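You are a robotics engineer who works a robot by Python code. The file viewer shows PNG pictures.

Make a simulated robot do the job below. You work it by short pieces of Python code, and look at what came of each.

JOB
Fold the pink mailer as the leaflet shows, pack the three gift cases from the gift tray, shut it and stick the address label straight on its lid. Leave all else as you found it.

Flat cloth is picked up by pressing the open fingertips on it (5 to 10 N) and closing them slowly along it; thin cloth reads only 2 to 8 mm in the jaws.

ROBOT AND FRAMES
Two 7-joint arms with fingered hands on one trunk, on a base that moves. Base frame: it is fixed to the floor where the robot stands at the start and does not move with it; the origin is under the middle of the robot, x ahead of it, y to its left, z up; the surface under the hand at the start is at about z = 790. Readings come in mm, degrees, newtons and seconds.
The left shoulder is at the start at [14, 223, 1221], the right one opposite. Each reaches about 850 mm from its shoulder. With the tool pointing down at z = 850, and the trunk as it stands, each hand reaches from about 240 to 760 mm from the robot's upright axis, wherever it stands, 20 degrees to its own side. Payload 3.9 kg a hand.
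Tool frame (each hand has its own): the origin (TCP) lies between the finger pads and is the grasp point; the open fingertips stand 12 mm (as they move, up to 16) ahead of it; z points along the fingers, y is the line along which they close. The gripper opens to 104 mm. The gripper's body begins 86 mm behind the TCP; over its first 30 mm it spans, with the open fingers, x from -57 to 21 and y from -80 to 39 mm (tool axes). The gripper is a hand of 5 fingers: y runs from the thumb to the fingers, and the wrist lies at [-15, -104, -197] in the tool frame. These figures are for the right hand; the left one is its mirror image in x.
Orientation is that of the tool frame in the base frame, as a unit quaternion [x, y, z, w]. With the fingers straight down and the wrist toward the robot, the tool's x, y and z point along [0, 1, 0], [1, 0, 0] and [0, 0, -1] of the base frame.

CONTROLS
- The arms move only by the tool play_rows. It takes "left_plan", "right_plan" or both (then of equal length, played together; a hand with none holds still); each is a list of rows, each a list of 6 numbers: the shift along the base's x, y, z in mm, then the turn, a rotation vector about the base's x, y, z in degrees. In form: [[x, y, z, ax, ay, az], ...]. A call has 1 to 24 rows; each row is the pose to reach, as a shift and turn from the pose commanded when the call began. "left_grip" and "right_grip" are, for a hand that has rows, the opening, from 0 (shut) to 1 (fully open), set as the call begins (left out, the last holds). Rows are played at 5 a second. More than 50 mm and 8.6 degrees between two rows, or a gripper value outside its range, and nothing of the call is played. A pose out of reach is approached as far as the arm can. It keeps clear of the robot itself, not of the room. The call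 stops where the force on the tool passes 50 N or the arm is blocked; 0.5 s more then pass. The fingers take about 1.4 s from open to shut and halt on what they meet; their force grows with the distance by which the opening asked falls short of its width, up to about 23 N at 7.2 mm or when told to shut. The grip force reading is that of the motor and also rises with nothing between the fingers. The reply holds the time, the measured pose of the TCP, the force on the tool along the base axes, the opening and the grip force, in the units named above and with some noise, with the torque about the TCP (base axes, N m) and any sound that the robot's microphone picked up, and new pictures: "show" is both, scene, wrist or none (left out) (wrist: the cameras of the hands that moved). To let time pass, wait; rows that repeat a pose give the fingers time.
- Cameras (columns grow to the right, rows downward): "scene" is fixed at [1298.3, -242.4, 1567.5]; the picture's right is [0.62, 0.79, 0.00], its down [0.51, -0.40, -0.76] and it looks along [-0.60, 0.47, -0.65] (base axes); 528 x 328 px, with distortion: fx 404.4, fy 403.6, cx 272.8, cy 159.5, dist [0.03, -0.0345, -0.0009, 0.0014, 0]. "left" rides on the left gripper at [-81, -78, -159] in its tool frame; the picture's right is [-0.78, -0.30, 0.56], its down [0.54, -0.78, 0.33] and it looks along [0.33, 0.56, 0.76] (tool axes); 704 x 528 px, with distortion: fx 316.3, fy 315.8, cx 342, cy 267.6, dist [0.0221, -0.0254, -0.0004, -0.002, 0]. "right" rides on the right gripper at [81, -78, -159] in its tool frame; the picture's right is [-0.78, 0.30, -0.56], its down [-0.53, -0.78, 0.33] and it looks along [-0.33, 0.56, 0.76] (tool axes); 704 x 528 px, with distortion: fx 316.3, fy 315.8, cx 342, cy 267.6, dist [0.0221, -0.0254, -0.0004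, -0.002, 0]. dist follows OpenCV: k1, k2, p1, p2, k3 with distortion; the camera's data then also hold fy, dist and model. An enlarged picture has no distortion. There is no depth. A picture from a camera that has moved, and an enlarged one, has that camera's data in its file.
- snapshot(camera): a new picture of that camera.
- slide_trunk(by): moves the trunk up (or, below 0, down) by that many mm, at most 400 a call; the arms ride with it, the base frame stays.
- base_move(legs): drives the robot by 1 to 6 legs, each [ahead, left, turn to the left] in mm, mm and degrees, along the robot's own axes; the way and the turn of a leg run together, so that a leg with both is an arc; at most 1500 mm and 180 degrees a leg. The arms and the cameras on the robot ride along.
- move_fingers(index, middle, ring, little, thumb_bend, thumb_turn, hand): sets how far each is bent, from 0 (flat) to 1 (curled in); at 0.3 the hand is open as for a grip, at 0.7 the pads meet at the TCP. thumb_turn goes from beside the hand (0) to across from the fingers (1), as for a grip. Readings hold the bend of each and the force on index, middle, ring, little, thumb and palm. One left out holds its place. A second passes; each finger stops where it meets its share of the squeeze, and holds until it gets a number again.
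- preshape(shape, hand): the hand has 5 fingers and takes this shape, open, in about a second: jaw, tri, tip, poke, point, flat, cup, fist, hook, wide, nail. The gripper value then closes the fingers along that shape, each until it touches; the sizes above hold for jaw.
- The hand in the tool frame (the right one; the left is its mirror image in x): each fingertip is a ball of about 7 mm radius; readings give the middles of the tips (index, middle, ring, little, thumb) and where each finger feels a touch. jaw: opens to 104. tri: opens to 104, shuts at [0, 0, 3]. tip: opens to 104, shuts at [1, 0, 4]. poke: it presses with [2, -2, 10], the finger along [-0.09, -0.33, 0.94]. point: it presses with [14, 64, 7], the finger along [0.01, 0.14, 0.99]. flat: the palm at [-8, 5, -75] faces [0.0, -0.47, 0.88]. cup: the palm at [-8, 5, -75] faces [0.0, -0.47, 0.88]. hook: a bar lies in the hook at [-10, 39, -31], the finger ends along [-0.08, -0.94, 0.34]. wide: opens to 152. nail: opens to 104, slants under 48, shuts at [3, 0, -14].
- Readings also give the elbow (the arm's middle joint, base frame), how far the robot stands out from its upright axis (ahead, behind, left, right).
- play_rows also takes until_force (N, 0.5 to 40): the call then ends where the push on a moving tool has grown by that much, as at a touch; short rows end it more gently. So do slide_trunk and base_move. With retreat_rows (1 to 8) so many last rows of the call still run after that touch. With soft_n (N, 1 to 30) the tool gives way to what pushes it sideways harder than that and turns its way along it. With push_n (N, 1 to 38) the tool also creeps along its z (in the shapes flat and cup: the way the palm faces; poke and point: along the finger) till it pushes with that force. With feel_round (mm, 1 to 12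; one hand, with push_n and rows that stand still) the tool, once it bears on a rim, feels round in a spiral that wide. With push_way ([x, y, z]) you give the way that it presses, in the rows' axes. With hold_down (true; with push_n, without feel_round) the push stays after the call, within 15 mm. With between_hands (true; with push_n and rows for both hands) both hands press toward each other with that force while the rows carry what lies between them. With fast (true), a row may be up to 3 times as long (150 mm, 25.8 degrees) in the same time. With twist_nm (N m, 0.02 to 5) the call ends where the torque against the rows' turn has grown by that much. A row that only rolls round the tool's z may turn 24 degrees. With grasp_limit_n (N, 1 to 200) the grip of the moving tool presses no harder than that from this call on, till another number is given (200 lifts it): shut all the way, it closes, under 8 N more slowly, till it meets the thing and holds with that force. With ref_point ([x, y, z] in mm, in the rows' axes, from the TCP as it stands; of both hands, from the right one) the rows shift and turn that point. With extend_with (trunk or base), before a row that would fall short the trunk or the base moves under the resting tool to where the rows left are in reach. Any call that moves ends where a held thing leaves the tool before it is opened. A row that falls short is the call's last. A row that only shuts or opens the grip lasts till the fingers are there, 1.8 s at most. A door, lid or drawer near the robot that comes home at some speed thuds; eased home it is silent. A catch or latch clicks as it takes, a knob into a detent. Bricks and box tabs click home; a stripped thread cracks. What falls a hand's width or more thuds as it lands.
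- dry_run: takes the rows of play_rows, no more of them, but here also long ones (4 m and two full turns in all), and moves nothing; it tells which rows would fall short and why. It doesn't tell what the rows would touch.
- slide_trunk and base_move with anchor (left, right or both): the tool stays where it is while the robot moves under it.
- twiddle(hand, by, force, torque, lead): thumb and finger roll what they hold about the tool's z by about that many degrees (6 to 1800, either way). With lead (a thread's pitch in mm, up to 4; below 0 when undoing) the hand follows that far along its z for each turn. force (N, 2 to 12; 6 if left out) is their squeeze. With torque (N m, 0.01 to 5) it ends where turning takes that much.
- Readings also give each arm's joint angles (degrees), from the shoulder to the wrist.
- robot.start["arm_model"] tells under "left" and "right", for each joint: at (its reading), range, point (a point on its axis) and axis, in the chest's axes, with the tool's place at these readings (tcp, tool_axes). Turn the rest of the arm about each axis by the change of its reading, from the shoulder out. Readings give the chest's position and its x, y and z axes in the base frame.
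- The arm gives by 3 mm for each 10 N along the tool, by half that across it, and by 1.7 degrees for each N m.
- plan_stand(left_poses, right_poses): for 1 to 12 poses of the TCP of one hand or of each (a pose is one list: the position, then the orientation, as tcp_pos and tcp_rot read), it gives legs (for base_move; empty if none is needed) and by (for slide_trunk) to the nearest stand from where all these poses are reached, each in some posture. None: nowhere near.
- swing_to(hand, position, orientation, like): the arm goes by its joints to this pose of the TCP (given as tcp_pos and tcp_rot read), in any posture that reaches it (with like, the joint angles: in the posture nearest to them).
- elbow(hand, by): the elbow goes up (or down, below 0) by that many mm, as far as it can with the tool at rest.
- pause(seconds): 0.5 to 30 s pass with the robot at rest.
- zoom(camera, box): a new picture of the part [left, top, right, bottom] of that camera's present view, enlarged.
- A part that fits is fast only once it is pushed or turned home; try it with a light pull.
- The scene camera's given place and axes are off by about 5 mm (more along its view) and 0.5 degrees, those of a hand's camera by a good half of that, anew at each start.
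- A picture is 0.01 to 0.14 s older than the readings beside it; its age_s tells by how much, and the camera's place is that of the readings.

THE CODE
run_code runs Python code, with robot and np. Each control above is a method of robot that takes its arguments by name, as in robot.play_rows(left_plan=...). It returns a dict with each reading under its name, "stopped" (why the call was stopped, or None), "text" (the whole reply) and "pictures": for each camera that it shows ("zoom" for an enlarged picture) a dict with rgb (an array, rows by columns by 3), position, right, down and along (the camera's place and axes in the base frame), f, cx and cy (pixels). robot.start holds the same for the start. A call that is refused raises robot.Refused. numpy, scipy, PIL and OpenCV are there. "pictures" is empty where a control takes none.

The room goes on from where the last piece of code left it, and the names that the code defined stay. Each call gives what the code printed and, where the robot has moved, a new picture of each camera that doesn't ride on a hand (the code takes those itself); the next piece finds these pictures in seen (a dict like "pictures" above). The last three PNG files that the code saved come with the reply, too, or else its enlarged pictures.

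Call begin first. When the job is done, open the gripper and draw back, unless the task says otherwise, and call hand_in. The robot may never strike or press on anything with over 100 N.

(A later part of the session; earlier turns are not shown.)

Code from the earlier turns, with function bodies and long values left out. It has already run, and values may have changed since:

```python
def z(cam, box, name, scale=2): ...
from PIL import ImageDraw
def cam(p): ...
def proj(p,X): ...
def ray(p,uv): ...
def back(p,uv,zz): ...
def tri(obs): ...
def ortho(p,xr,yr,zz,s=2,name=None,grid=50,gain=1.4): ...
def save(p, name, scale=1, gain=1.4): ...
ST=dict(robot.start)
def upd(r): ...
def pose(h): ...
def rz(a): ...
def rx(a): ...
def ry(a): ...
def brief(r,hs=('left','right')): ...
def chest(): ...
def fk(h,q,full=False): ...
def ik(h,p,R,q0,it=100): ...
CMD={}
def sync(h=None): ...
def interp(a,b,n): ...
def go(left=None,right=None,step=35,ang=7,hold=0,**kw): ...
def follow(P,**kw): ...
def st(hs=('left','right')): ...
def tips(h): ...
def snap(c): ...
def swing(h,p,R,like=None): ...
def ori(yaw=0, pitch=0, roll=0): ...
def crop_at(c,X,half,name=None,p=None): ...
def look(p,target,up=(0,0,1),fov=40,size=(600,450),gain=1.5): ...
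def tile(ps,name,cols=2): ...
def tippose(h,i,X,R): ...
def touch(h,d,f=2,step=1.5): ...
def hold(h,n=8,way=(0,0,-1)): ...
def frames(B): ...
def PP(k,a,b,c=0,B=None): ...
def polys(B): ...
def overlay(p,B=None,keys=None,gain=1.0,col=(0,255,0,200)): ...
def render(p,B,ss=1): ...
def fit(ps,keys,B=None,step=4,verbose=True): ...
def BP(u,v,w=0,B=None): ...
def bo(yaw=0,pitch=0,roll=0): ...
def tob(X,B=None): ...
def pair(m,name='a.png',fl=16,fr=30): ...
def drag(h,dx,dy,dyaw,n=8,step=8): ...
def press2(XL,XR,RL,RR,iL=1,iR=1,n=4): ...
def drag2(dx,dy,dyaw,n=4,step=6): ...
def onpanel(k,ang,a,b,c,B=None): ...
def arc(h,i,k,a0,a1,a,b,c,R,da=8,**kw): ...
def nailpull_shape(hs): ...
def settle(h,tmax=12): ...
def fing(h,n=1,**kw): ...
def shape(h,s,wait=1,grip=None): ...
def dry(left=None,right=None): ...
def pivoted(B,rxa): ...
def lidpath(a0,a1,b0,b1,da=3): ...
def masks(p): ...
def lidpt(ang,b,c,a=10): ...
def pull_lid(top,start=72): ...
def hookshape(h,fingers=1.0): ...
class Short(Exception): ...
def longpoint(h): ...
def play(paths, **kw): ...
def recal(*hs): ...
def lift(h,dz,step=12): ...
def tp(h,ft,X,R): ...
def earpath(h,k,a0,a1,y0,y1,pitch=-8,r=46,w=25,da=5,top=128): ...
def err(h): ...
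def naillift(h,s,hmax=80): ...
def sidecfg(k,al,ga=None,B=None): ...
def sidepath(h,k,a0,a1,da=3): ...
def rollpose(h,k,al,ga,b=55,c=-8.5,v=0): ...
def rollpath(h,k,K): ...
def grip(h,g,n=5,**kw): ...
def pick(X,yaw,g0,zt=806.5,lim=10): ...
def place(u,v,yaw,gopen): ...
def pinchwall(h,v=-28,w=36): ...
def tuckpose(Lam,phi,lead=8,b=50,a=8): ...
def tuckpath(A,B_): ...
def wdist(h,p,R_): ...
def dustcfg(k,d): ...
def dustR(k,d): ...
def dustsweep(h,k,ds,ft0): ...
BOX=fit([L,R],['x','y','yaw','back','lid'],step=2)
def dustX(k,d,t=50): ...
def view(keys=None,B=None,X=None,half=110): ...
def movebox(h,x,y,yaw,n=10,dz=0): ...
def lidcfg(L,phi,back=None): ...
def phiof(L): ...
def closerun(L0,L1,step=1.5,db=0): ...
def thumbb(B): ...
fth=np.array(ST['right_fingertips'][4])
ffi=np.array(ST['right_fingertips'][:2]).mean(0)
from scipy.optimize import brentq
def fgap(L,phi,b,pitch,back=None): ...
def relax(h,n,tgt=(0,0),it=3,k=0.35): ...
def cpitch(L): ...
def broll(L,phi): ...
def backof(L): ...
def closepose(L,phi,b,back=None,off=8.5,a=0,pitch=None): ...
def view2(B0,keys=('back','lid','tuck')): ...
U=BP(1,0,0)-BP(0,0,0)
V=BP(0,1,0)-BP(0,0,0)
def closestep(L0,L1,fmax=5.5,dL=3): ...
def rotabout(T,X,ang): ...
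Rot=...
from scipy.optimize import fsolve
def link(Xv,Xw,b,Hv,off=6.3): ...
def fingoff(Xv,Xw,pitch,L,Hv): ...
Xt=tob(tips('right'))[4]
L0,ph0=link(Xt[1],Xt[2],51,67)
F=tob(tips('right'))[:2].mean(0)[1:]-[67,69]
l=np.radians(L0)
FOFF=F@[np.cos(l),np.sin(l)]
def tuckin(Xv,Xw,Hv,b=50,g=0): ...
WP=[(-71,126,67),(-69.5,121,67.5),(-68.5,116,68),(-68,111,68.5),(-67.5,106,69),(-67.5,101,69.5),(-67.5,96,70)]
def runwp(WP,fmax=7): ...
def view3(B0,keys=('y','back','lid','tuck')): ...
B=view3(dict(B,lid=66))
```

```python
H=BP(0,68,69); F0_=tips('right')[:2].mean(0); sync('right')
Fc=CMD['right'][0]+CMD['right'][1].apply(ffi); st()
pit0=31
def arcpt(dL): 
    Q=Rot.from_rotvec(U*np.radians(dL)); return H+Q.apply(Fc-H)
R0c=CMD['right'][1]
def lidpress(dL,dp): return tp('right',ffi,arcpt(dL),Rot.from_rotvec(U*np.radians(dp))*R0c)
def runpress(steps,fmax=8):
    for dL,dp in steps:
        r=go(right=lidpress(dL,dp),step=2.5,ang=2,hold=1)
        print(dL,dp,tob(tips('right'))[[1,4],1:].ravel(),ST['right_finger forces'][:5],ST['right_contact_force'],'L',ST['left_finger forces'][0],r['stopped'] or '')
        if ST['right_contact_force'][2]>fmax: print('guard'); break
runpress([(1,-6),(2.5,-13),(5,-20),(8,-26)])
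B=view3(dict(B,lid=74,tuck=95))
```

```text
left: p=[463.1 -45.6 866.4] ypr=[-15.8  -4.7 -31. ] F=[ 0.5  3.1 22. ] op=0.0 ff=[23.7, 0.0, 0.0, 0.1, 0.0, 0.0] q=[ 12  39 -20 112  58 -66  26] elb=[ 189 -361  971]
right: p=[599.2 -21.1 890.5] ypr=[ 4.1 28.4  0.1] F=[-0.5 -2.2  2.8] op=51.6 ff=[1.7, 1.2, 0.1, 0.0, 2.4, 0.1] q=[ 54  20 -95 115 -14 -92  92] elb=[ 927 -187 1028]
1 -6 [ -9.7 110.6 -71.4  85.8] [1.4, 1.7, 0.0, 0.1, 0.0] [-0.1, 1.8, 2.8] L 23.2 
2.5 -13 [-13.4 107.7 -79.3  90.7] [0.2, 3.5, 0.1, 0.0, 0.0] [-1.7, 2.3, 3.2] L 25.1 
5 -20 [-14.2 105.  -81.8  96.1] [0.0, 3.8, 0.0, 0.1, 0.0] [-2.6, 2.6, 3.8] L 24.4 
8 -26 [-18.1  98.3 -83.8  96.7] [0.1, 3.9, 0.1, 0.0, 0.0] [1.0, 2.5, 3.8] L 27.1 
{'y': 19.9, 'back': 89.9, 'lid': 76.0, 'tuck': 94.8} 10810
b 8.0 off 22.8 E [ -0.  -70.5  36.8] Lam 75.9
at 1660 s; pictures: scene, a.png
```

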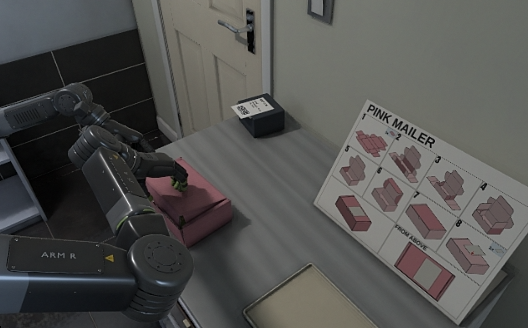

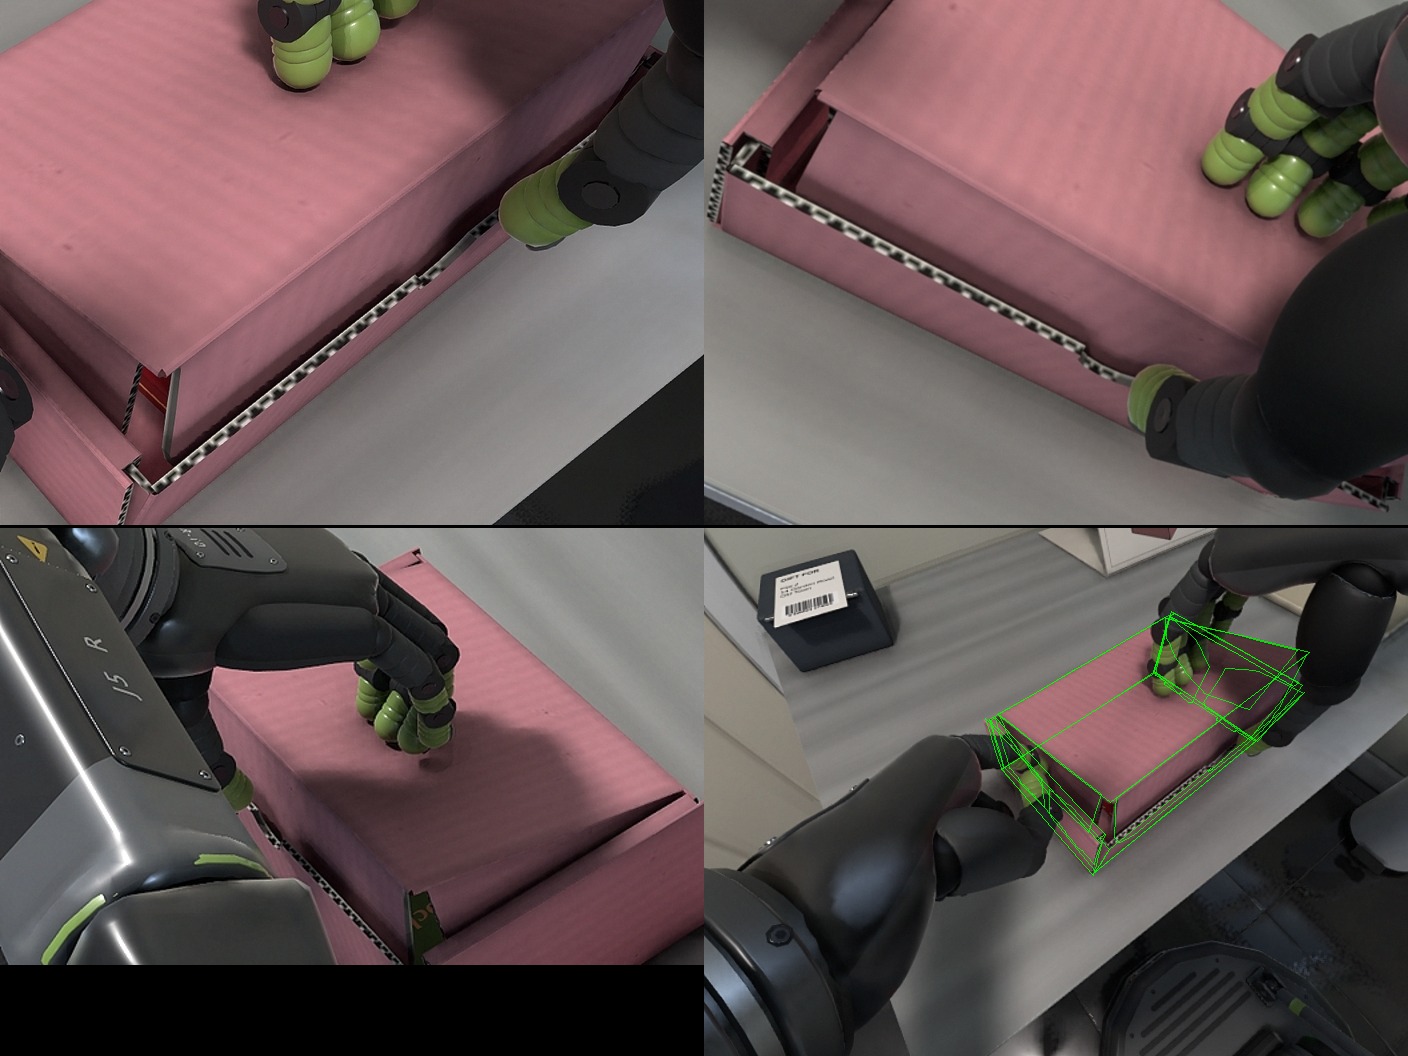

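```python
sync('left'); p,R=CMD['left']
r=play({'left':[(p+V*min(3,0.6*i),R) for i in range(8)]},push_n=2,push_way=[0,0,-1]); print(tob(tips('left'))[0],ST['left_contact_force'])
p,R=CMD['left']; play({'left':[(p+[0,0,2]-U*1,R),(p+[0,0,4]-U*3,R),(p+[0,0,7]-U*7,R),(p+[0,0,10]-U*14,R),(p+[0,0,14]-U*25,R),(p+[0,0,14]-U*25,R)]})
recal('left')
runpress([(11,-29),(14,-31),(17,-32),(19,-33),(21,-33)],fmax=7)
B=view3(dict(B,lid=88,tuck=90),('x','y','yaw','back','lid'))
```

```text
[-113.6   -8.2   75.2] [-1.0, -1.1, 1.1]
11 -29 [-19.3  92.7 -86.8  93.9] [0.0, 0.5, 0.0, 0.1, 0.0] [0.5, 1.1, -0.7] L 0.1 
14 -31 [-19.7  90.1 -87.   94.2] [0.0, 1.5, 0.0, 0.0, 0.1] [0.2, -0.3, 1.4] L 0.0 
17 -32 [-20.6  87.  -87.9  91.7] [0.3, 1.3, 0.0, 0.0, 0.1] [0.3, 0.2, 1.9] L 0.0 
19 -33 [-21.2  83.1 -88.4  89.2] [1.9, 0.0, 0.0, 0.1, 0.1] [-0.5, 1.5, 2.0] L 0.0 
21 -33 [-21.   78.7 -88.2  84.8] [2.0, 0.1, 0.0, 0.0, 0.0] [-0.5, -0.2, 1.4] L 0.0 
{'x': 598.1, 'y': 21.3, 'yaw': 4.0, 'back': 89.6, 'lid': 87.8} 12872
b -8.7 off 26.5 E [  1.1 -65.1  10. ] Lam 87.39999999999998
at 1671 s; pictures: scene, a.png
```

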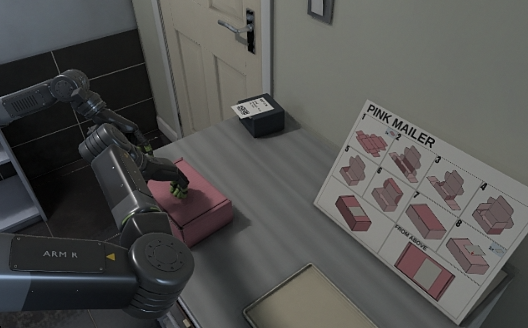

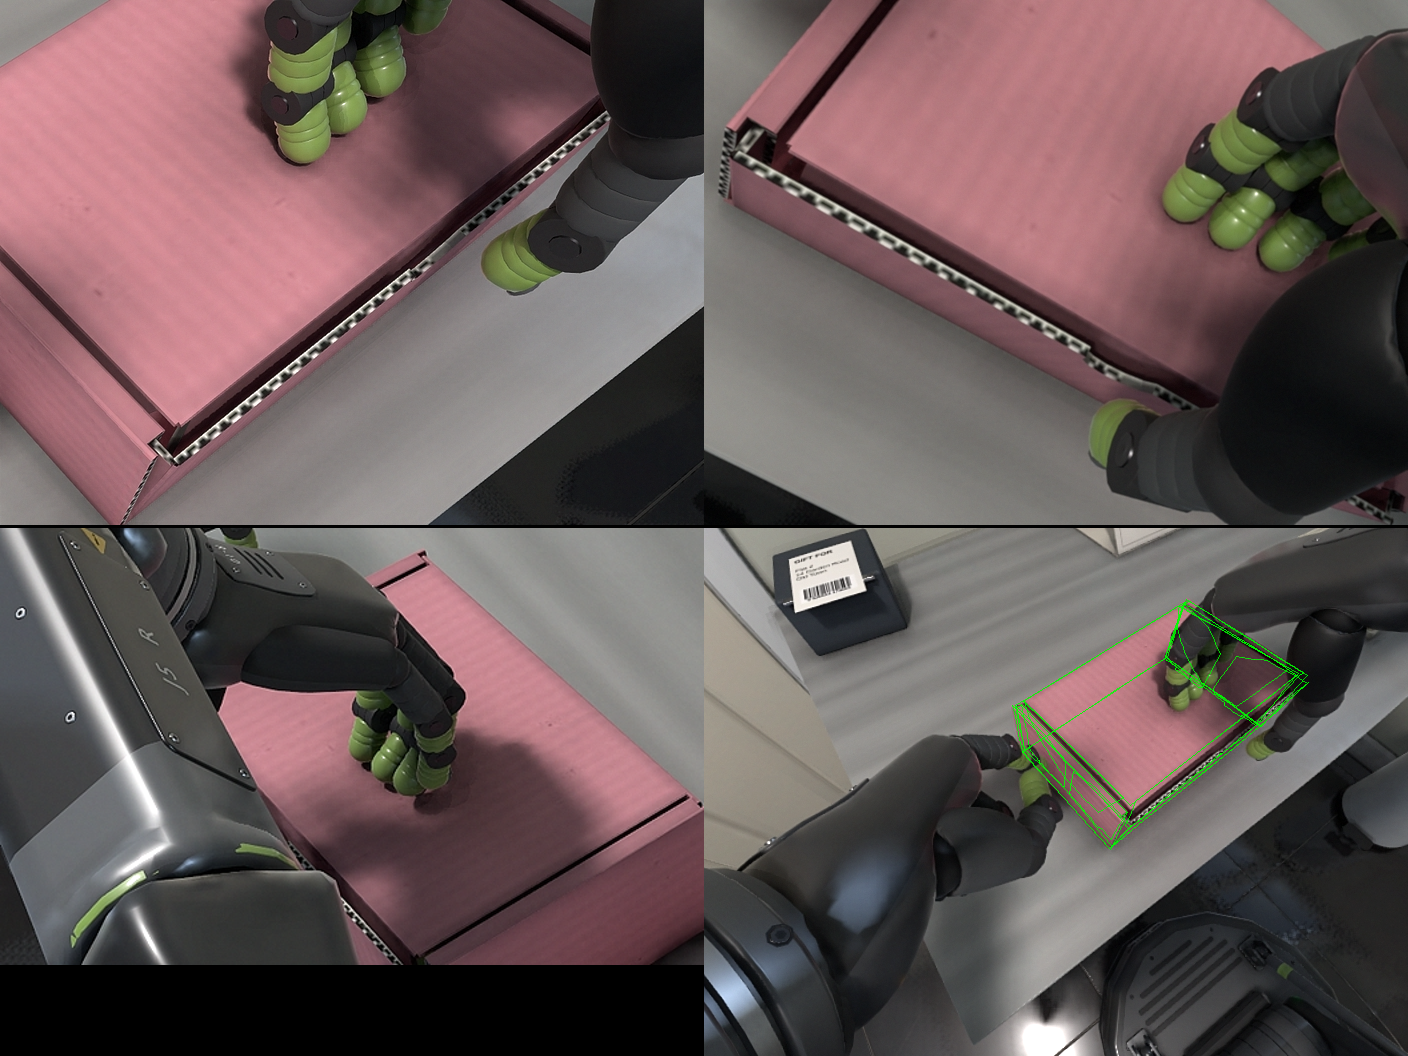

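```python
r=touch('right',[0,0,-12],f=4,step=1); print(r['stopped'],tob(tips('right'))[[0,1,4]].ravel(),ST['right_contact_force'])
r=play({'right':[CMD['right']]*8},push_n=8,push_way=[0,0,-1]); print(tob(tips('right'))[[0,1,4]].ravel(),ST['right_contact_force'],ST['right_finger forces'])
e0=crop_at('left',BP(-50,-30,70),130)
lift('right',40,step=3)
upd(robot.pause(seconds=2))
e1=crop_at('left',BP(-50,-30,70),130)
tile([overlay(x,B,keys=['none'],gain=1.5) for x in (e0,e1)],'b.png')
B=view3(dict(B,lid=88,tuck=90),('x','y','yaw','back','lid'))
```

```text
stopped in row 7 (right hand): the force on the tool changed by as much as was asked; the commanded pose now lies on the row's line, as far along as the tool got [ -6.5 -21.5  75.7  10.1 -22.1  76.1  -1.4 -89.3  82.2] [0.6, 0.3, 1.2]
[ -7.7 -22.2  76.    9.3 -21.4  76.4  -2.4 -88.6  81.5] [0.6, 0.0, 9.2] [6.7, 2.5, 0.0, 0.1, 0.1, 0.0]
{'x': 597.7, 'y': 21.2, 'yaw': 4.0, 'back': 90.2, 'lid': 90.6} 12160
b -56.4 off 23.7 E [  0.7 -62.2   2.2] Lam 90.80000000000001
at 1683 s; pictures: scene, b.png, a.png
```

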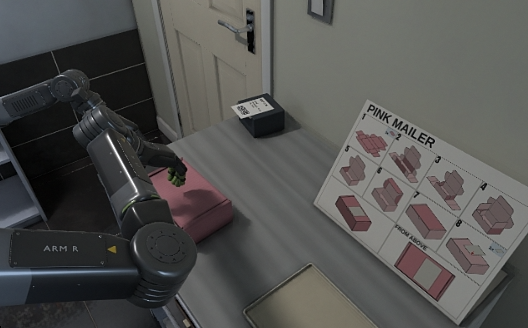

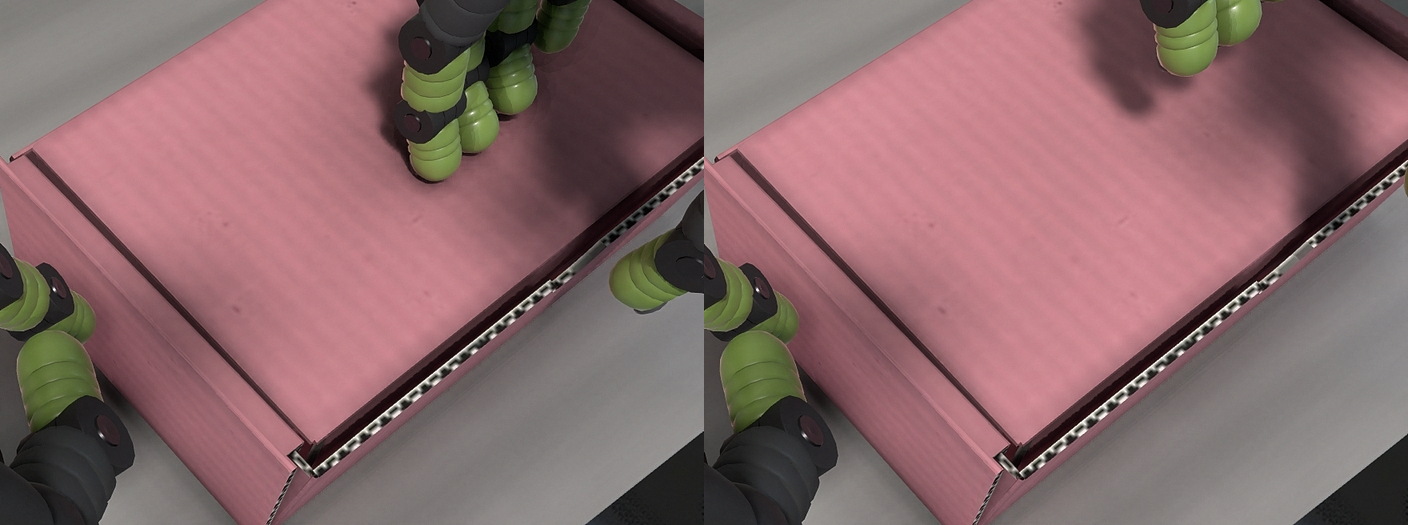

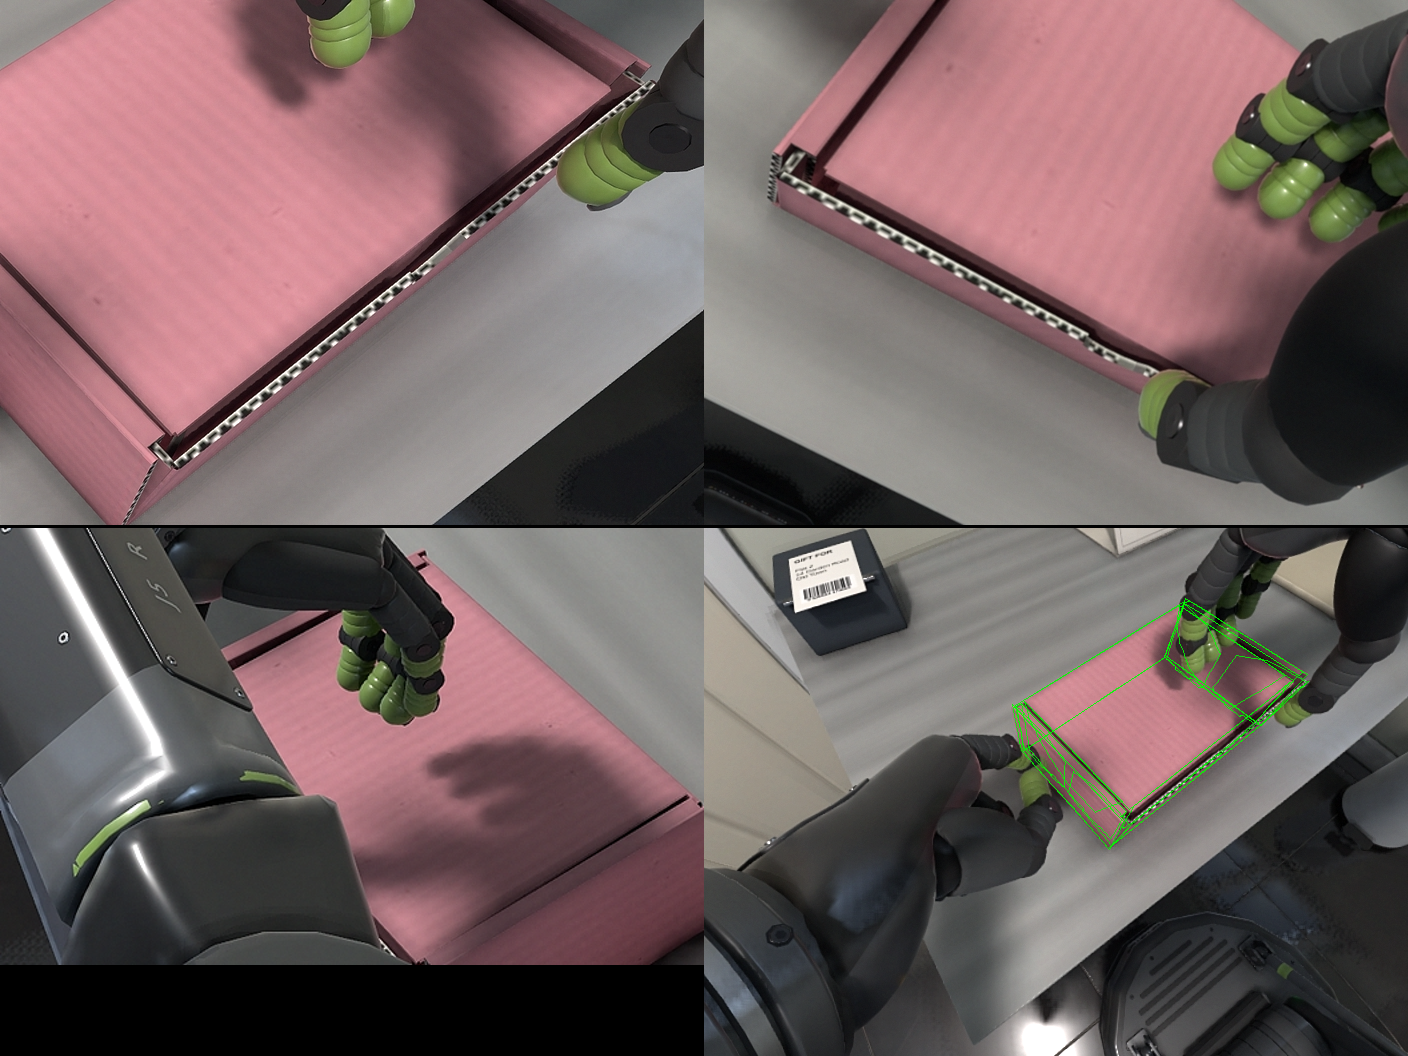

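```python
BOX.update(x=597.7,y=21,yaw=4.0,back=90,lid=90.5,tuck=90)
go(left=(CMD['left'][0]+[-20,0,60],None),right=(CMD['right'][0]+[60,-20,90],bo(0,20)),hold=1); recal('left','right')
LC=np.array([410,365,850.])
za=crop_at('left',LC,62); zb=crop_at('right',LC,62); zs=crop_at('scene',LC,44)
zl=robot.zoom(camera='scene',box=[375,200,525,293])['pictures']['zoom']
ims=[overlay(x,keys=['none'],gain=1.3) for x in (za,zb,zs,zl)]
tile(ims,'a.png')
st()
```

```text
left: p=[416.7 -50.7 942.6] ypr=[-15.7  -8.8 -30.3] F=[-0.4  0.7  0.1] op=0.2 ff=[0.0, 0.0, 0.0, 0.0, 0.0, 0.0] q=[ 19  47 -14 117  70 -78  30] elb=[ 154 -342 1010]
right: p=[ 660.2  -51.7 1006.1] ypr=[ 4.2 19.7 -0. ] F=[-0.2  0.4  0.3] op=52.2 ff=[0.0, 0.0, 0.0, 0.0, 0.0, 0.0] q=[  64   30  -80  137   13 -104   83] elb=[ 981 -171 1094]
at 1686 s; pictures: scene, a.png
```

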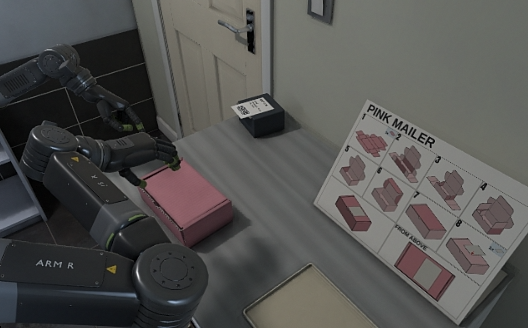

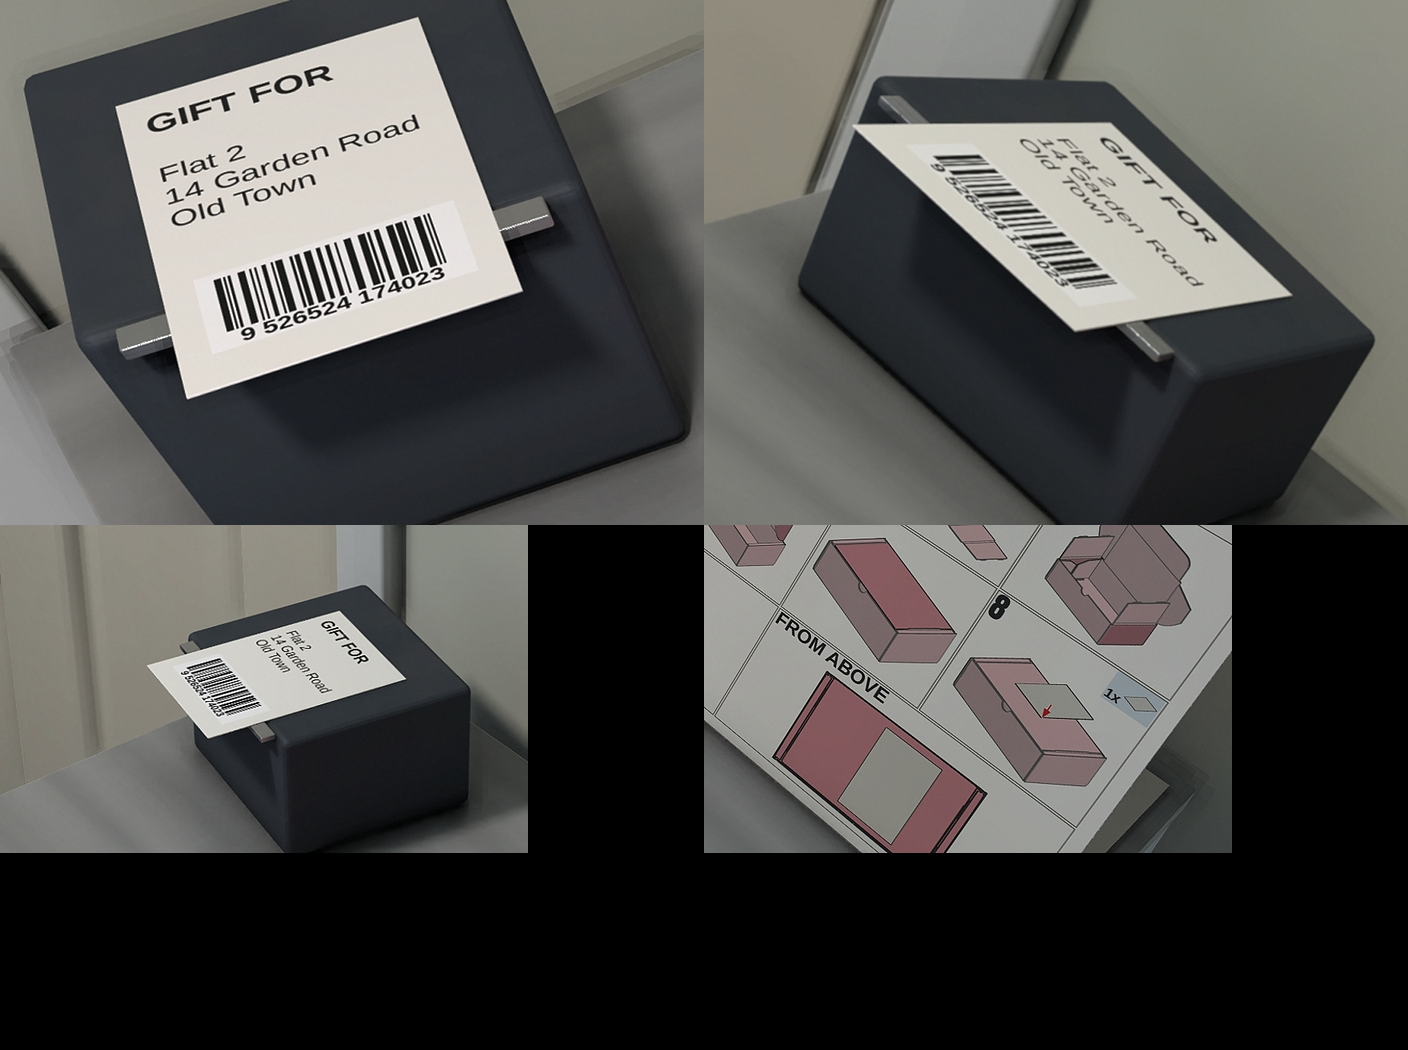

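```python
import cv2
def quad(p,thr=None,seed=None):
    g=p['rgb'].astype(float).min(2); g=cv2.GaussianBlur(g,(3,3),0)
    u,v=(proj(p,seed)[0]).astype(int); ref=np.percentile(g[max(v-25,0):v+25,max(u-25,0):u+25],80)
    m=(g>ref*(thr or 0.86)).astype(np.uint8); m=cv2.morphologyEx(m,cv2.MORPH_OPEN,np.ones((2,2),np.uint8))
    cs,_=cv2.findContours(m,cv2.RETR_EXTERNAL,cv2.CHAIN_APPROX_NONE)
    c=[c for c in cs if cv2.pointPolygonTest(cv2.convexHull(c),(float(u),float(v)),False)>0]; c=max(c,key=cv2.contourArea)
    h=cv2.convexHull(c); 
    for e in np.arange(1,40,1):
        q=cv2.approxPolyDP(h,e,True)
        if len(q)<=4: break
    return q[:,0]
A=dict(TL=(116,105.5),TR=(418,17),BR=(523,292.5),BL=(187,401)); Bq=dict(BL=(149,125.5),TL=(407,123.5),TR=(588,296.5),BR=(369,333))
LP={k:tri([(za,A[k]),(zb,Bq[k])]) for k in A}; print(LP)
try:
    c0=np.mean([np.array(v[0] if isinstance(v,tuple) else v) for v in LP.values()],0); print(c0)
    for p in (za,zb,zs): print(quad(p,seed=c0).tolist())
except Exception as e: print(e)
z2=robot.zoom(camera='scene',box=[376,232,472,312])['pictures']['zoom']; save(z2,'a.png',2,1.8); print(z2['rgb'].shape)
```

```text
{'TL': (array([381.4, 441.5, 862.6]), [0.6, 0.6]), 'TR': (array([457.4, 428.3, 862.6]), [0.5, 0.5]), 'BR': (array([438.1, 312.4, 862.5]), [0.4, 0.4]), 'BL': (array([361.8, 326.6, 862.1]), [1.0, 1.0])}
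[409.7 377.2 862.4]
[[418, 19], [522, 291], [188, 398], [118, 107]]
[[585, 295], [371, 330], [150, 125], [407, 125]]
[[404, 154], [208, 212], [149, 141], [340, 88]]
(328, 528, 3)
at 1686 s; pictures: a.png
```

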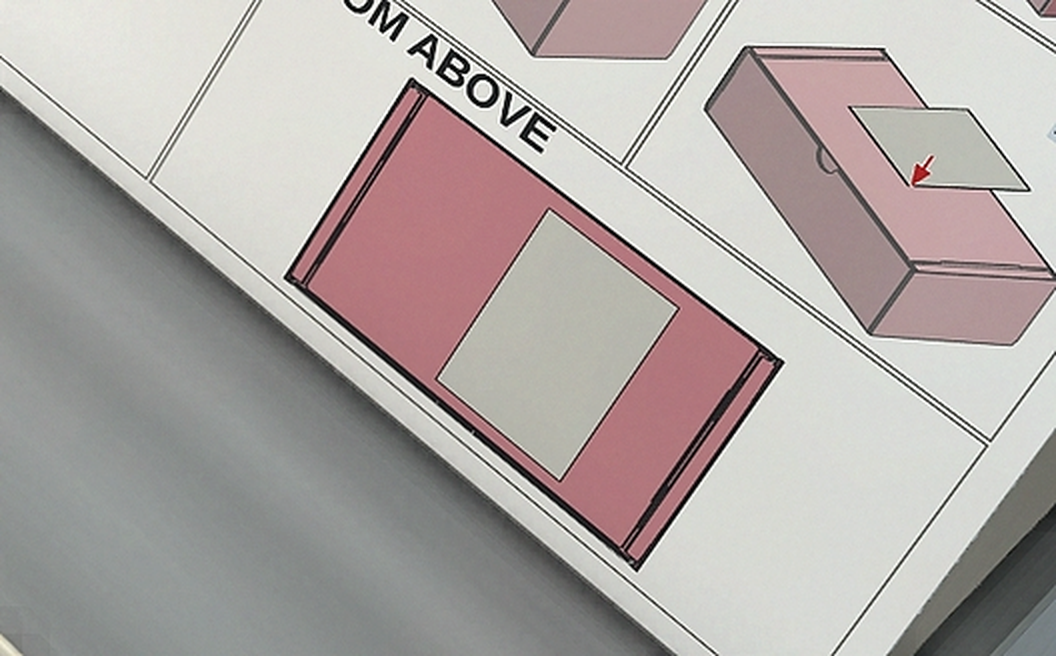

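```python
src=np.float32([[410,78],[784,362],[638,571],[284,278]]); dst=np.float32([[-110,68.8],[110,68.8],[110,-68.8],[-110,-68.8]])
Hm=cv2.getPerspectiveTransform(src,dst)
q=cv2.perspectiveTransform(np.float32([[[549,207],[679,309],[561,482],[438,379],[437,401],[473,432]]]),Hm)[0]; print(q,q[:4].mean(0))
L4={k:v[0] for k,v in LP.items()}
ey=((L4['TL']-L4['BL'])+(L4['TR']-L4['BR']))/2; ex=((L4['TR']-L4['TL'])+(L4['BR']-L4['BL']))/2
print(np.linalg.norm(ex),np.linalg.norm(ey),np.degrees(np.arctan2(ex[1],ex[0])),np.degrees(np.arctan2(-ey[0],ey[1])))
LCc=np.mean(list(L4.values()),0); lyaw=-9.9
def tol(X): return rz(-lyaw).apply(np.array(X)-LCc)
# bar ends and block corners
print('bar R',tol(tri([(za,(553,226)),(zb,(1172-704,360))])[0]),'bar L',tol(tri([(za,(122,360)),(zb,(880-704,100))])[0]))
print('block FR',tol(tri([(za,(577,190)),(zb,(1196-704,380))])[0]),'block FL',tol(tri([(za,(78,338)),(zb,(874-704,82))])[0]))
print(tol(back(za,(686,438),790)), tol(back(zb,(800-704,293),790)))
```

```text
[[-17.9  58.5]
 [ 58.5  57.4]
 [ 58.5 -57.8]
 [-17.1 -57. ]
 [-11.6 -67.2]
 [ 11.1 -67.7]] [20.5  0.3]
77.37185434868648 117.04016349966028 -10.226111942409872 -9.567317559005206
bar R [ 51.  -27.   -4.7] bar L [-51.7 -31.8  -3.5]
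block FR [ 59.1 -23.3  -3.4] block FL [-59.6 -23.5  -3. ]
[[ 59.8 -29.2 -72.4]] [[-54.2 -28.4 -72.4]]
at 1686 s; pictures: none, as the robot has not moved
```

```python
go(right=(np.array([840,-20,960.]),ori(25,20)),left=(np.array([400,20,970.]),ori(-10,30)),hold=1)
shape('left','tri',grip=0.25); print(ST['left_fingertips'],ST['left_opening'])
def LPt(x,y,z): return LCc+rz(lyaw).apply([x,y,z])
RG=ori(lyaw,58)
def labpose(x,y,z,R=None): return tp('left',np.array([0,0,3.]),LPt(x,y,z),R or RG)
Tg=labpose(0,-43.5,0); Tp=labpose(0,-120,20)
print(Tg[0],wdist('left',*Tg)); print(dry(left=[Tp,Tg])); st()
print(ST.get('chest position'),ST.get('stands out'))
```

```text
[[-8.6, 19.9, 3.4], [8.3, 19.8, 3.5], [25.1, -6.7, -55.2], [35.7, -7.6, -61.0], [-0.2, -20.6, 2.4]] 25.0
[401.8 331.8 864. ] 648.4971575279278
left hand would fall short: row 2 (row 2: the arm is stretched; short by 16.0 mm and 0.0 degrees; the last pose is in reach with the trunk moved by -100.0 mm; with extend_with the robot looks for a place from which the rows are in reach)
left fingertips at the last pose, as now bent (base frame): [[412.0, 345.0, 881.0], [396.0, 347.0, 881.0], [368.0, 287.0, 889.0], [356.0, 283.0, 891.0], [400.0, 324.0, 846.0]]
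None
left: p=[399.5  20.9 971.5] ypr=[-10.3  30.    0.1] F=[-0.4 -0.5 -0.4] op=25.0 ff=[0.1, 0.0, 0.1, 0.1, 0.1, 0.0] q=[  8  40 -17 130  12 -57  33] elb=[ 182 -382  969]
right: p=[838.2 -19.7 957.8] ypr=[24.6 20.1  0.3] F=[ 0.6 -0.2 -0.3] op=52.2 ff=[0.0, 0.0, 0.0, 0.0, 0.0, 0.0] q=[ 60  77 -80 129  25 -34  57] elb=[1147 -353 1174]
[610.3, -475.4, 1219.8] [508.0, 346.0, 507.0, 606.0]
at 1693 s; pictures: scene
```

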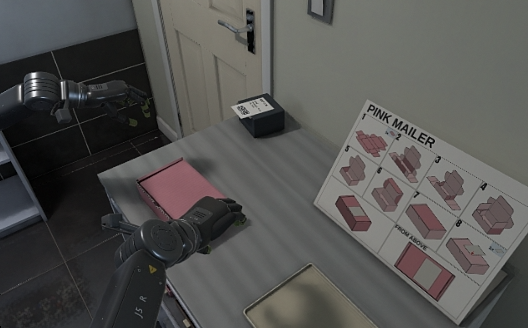

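```python
upd(robot.elbow(hand='right',by=-150)); sync()
go(right=(np.array([850,10,950.]),ori(25,20)),left=(np.array([390,90,950.]),ori(-10,40)),hold=1)
r=upd(robot.slide_trunk(by=-130,anchor='both')); print(r['stopped']); sync(); st(); print(ST.get('chest position'),ST.get('stands out'))
print(dry(left=[Tp,Tg]))
```

```text
None
left: p=[389.8  89.6 951.9] ypr=[-9.8 39.9  0. ] F=[-0.6  1.2 -0.3] op=25.0 ff=[0.0, 0.0, 0.0, 0.0, 0.1, 0.1] q=[ 28  41 -14 131  19 -61  32] elb=[ 174 -293  861]
right: p=[851.3  11.  951.3] ypr=[25.3 20.4 -0.2] F=[-0.1 -0.2 -0.3] op=52.2 ff=[0.0, 0.0, 0.1, 0.0, 0.0, 0.1] q=[ 32  60  -8 133  60 -69  21] elb=[1116 -320  944]
[608.8, -442.5, 1089.2] [572.0, 413.0, 513.0, 586.0]
every row is in reach
left fingertips at the last pose, as now bent (base frame): [[414.0, 343.0, 878.0], [397.0, 346.0, 878.0], [369.0, 286.0, 887.0], [357.0, 282.0, 889.0], [401.0, 323.0, 844.0]]
None
at 1700 s; pictures: scene
```

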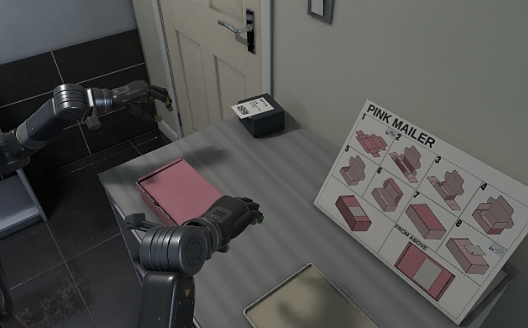

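```python
go(left=labpose(0,-125,55),hold=1)
go(left=labpose(0,-100,0),step=15,hold=1); recal('left'); go(left=labpose(0,-100,0),hold=2)
print(tol(tips('left')[[0,1,4]])); st()
z1=crop_at('left',LPt(0,-50,0),130); zs1=crop_at('scene',LPt(0,-70,0),60); pl=snap('left')
def drawlab(p,C=None,gain=1.3):
    I=overlay(p,keys=['none'],gain=gain); D=ImageDraw.Draw(I)
    C=[LPt(x,y,0) for x,y in((-38.2,58),(38.2,58),(38.2,-58),(-38.2,-58))] if C is None else C
    uv=proj(p,np.array(C)); D.polygon([tuple(q) for q in uv],outline=(255,0,0))
    for X in tips('left')[[0,1,4]]:
        u,v=proj(p,X)[0]; D.ellipse([u-2,v-2,u+2,v+2],fill='blue')
    return I
tile([drawlab(z1),drawlab(zs1),drawlab(pl)],'a.png')
```

```text
[[   9.3  -90.2   18.6]
 [  -7.6  -90.1   18.4]
 [   1.  -112.5  -15.3]]
left: p=[392.6 275.  865.9] ypr=[-9.6 58.1 -0.7] F=[-0.3  0.   0.3] op=25.0 ff=[0.0, 0.1, 0.0, 0.0, 0.0, 0.0] q=[ 36  21 -18  81   3 -10  24] elb=[ 276 -235  828]
right: p=[851.   11.5 949.9] ypr=[25.3 20.4 -0.2] F=[-0.7  0.5  0. ] op=52.2 ff=[0.1, 0.0, 0.1, 0.0, 0.0, 0.0] q=[ 32  60  -8 133  60 -68  21] elb=[1118 -318  942]
at 1706 s; pictures: scene, a.png
```

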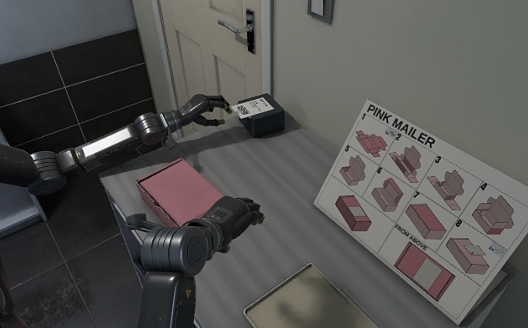

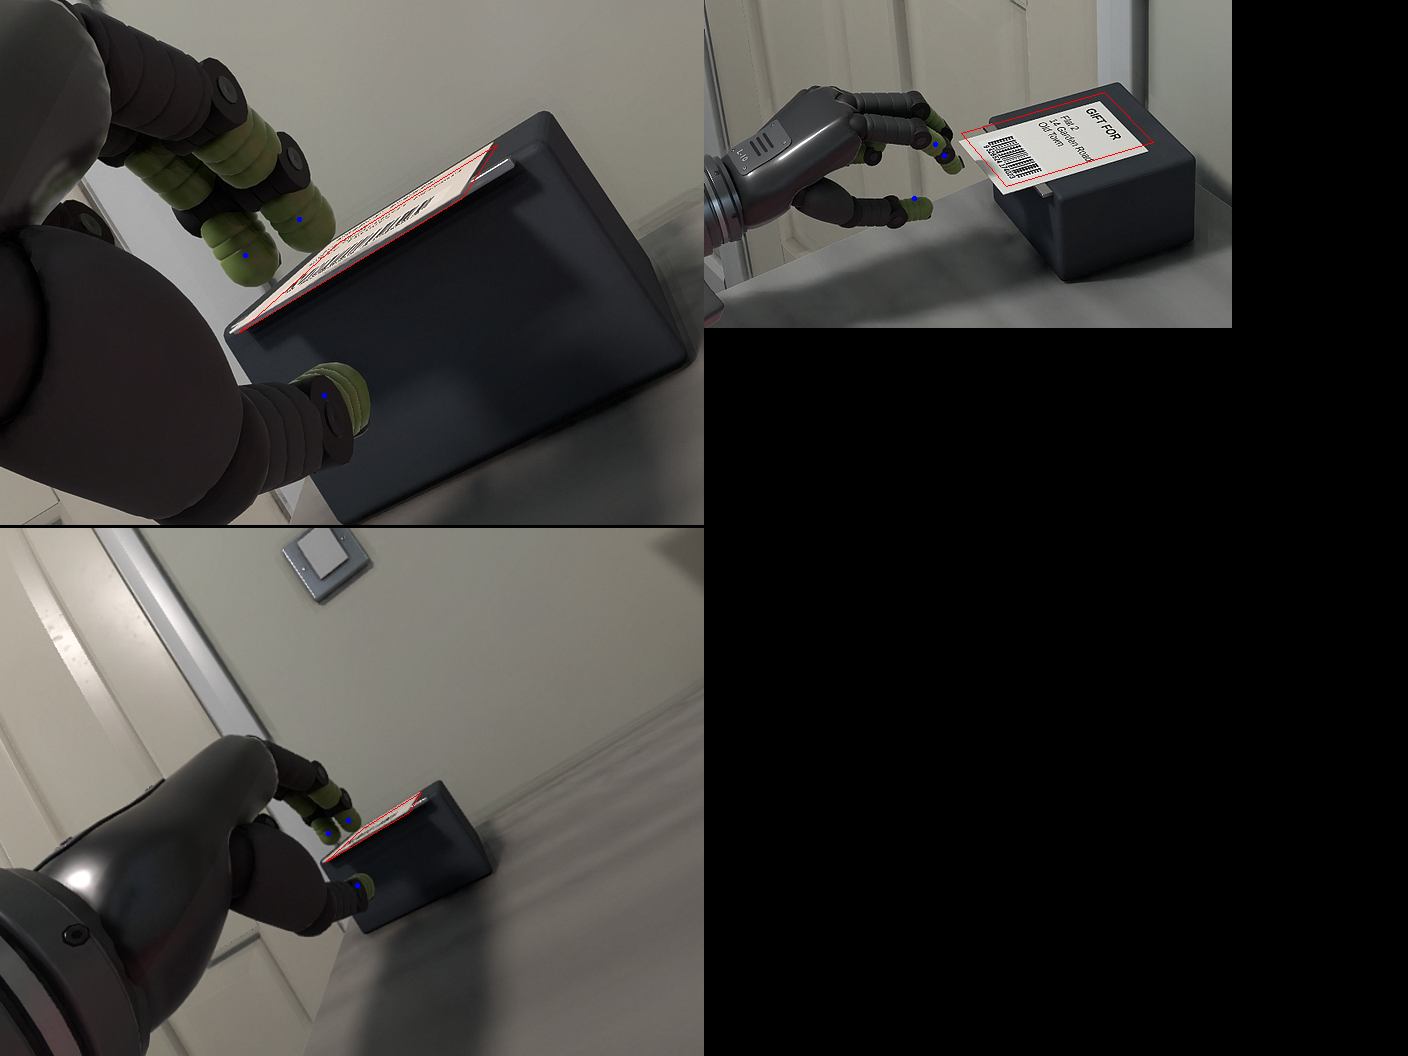

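```python
upd(robot.elbow(hand='left',by=50)); sync('left'); st()
go(left=labpose(0,-100,0),hold=1); recal('left')
go(left=labpose(0,-65,0),step=10,hold=1)
r=go(left=labpose(0,-43.5,-0.3),step=3,hold=2,until_force=3)
print(tol(tips('left')[[0,1,4]]),ST['left_finger forces'],ST['left_contact_force']); st()
z1=crop_at('left',LPt(0,-45,0),110); zs1=crop_at('scene',LPt(0,-50,0),44); zr=crop_at('right',LPt(0,-45,0),60)
tile([drawlab(z1),drawlab(zs1),drawlab(zr)],'a.png')
```

```text
left: p=[392.2 275.2 865.6] ypr=[-9.4 58.1 -0.5] F=[ 0.5  0.4 -0.6] op=25.0 ff=[0.0, 0.0, 0.0, 0.0, 0.0, 0.0] q=[ 45  34 -40  82 -44 -17  90] elb=[ 216 -218  869]
right: p=[850.7  11.6 950. ] ypr=[25.3 20.4 -0.2] F=[0.2 0.2 0.8] op=52.2 ff=[0.0, 0.1, 0.0, 0.1, 0.1, 0.0] q=[ 33  60  -8 133  60 -69  22] elb=[1117 -317  941]
[[  8.8 -31.2  15.7]
 [ -8.1 -31.2  15.7]
 [  0.2 -53.7 -17.9]] [0.1, 0.0, 0.1, 0.0, 0.1, 0.0] [0.6, -0.4, 0.7]
left: p=[402.1 333.1 863.2] ypr=[-10.4  57.7   0.6] F=[ 0.6 -0.4  0.7] op=25.0 ff=[0.1, 0.0, 0.1, 0.0, 0.1, 0.0] q=[ 51  24 -35  64 -52  -8  90] elb=[ 271 -176  873]
right: p=[851.   11.5 949.9] ypr=[25.3 20.4 -0.2] F=[ 0.1 -0.9 -0.1] op=52.2 ff=[0.0, 0.1, 0.0, 0.0, 0.0, 0.0] q=[ 32  60  -8 133  60 -69  22] elb=[1114 -319  940]
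at 1714 s; pictures: scene, a.png
```

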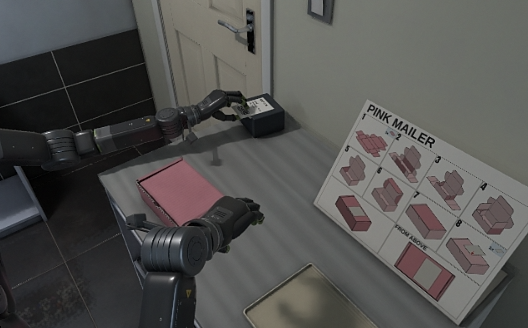

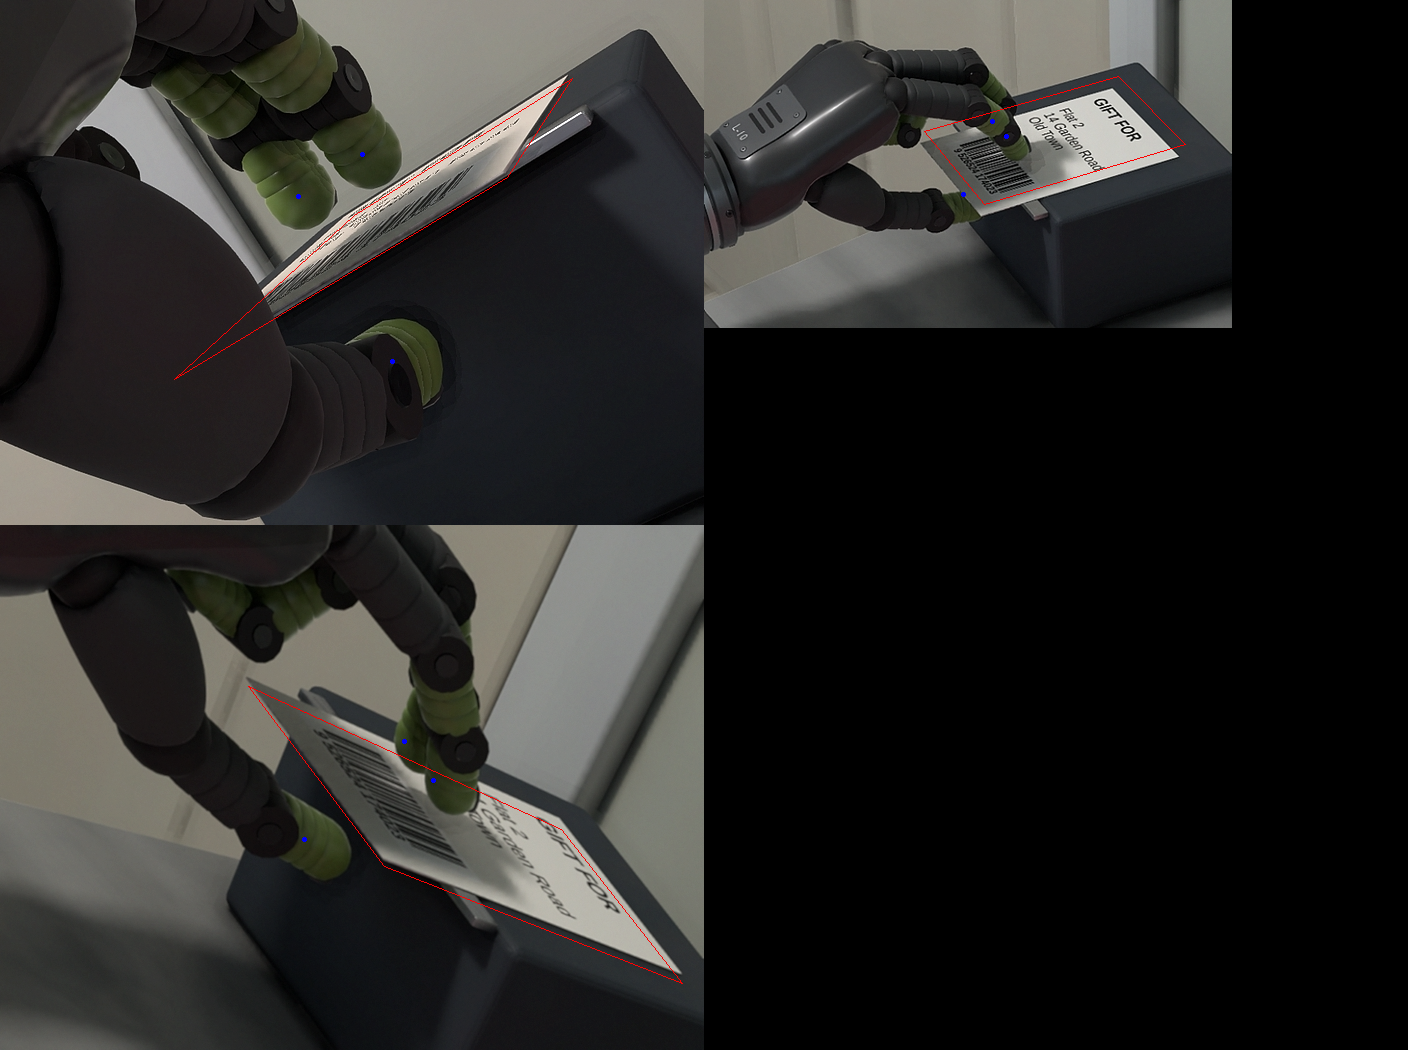

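```python
go(left=labpose(0,-44.5,0.8),step=3,hold=2)
grip('left',0.12,5,grasp_limit_n=8); print(tol(tips('left')[[0,1,4]]),ST['left_finger forces'],ST['left_contact_force'],ST['left_opening'])
grip('left',0.0,8,grasp_limit_n=8); upd(robot.pause(seconds=1)); print(tol(tips('left')[[0,1,4]]),ST['left_finger forces'],ST['left_contact_force'],ST['left_opening'],ST['left_touch'])
z1=crop_at('left',LPt(0,-45,0),110); zs1=crop_at('scene',LPt(0,-50,0),44); zr=crop_at('right',LPt(0,-45,0),60)
tile([drawlab(z1),drawlab(zs1),drawlab(zr)],'a.png')
```

```text
[[  8.4 -32.8  11.8]
 [ -8.5 -34.6  13.1]
 [  0.5 -50.9 -11.3]] [0.1, 0.1, 0.1, 0.0, 0.1, 0.1] [0.5, 0.2, 1.2] 11.8
[[  9.4 -37.5   7.2]
 [ -8.9 -37.6   8.3]
 [ -0.6 -47.3  -5.6]] [4.9, 4.8, 0.0, 0.0, 7.4, 0.0] [-0.3, 2.6, 2.4] 4.2 [[-9.3, 3.7, 7.1], [5.1, 6.8, 11.1], None, None, [-1.0, -10.5, -15.6]]
at 1720 s; pictures: scene, a.png
```

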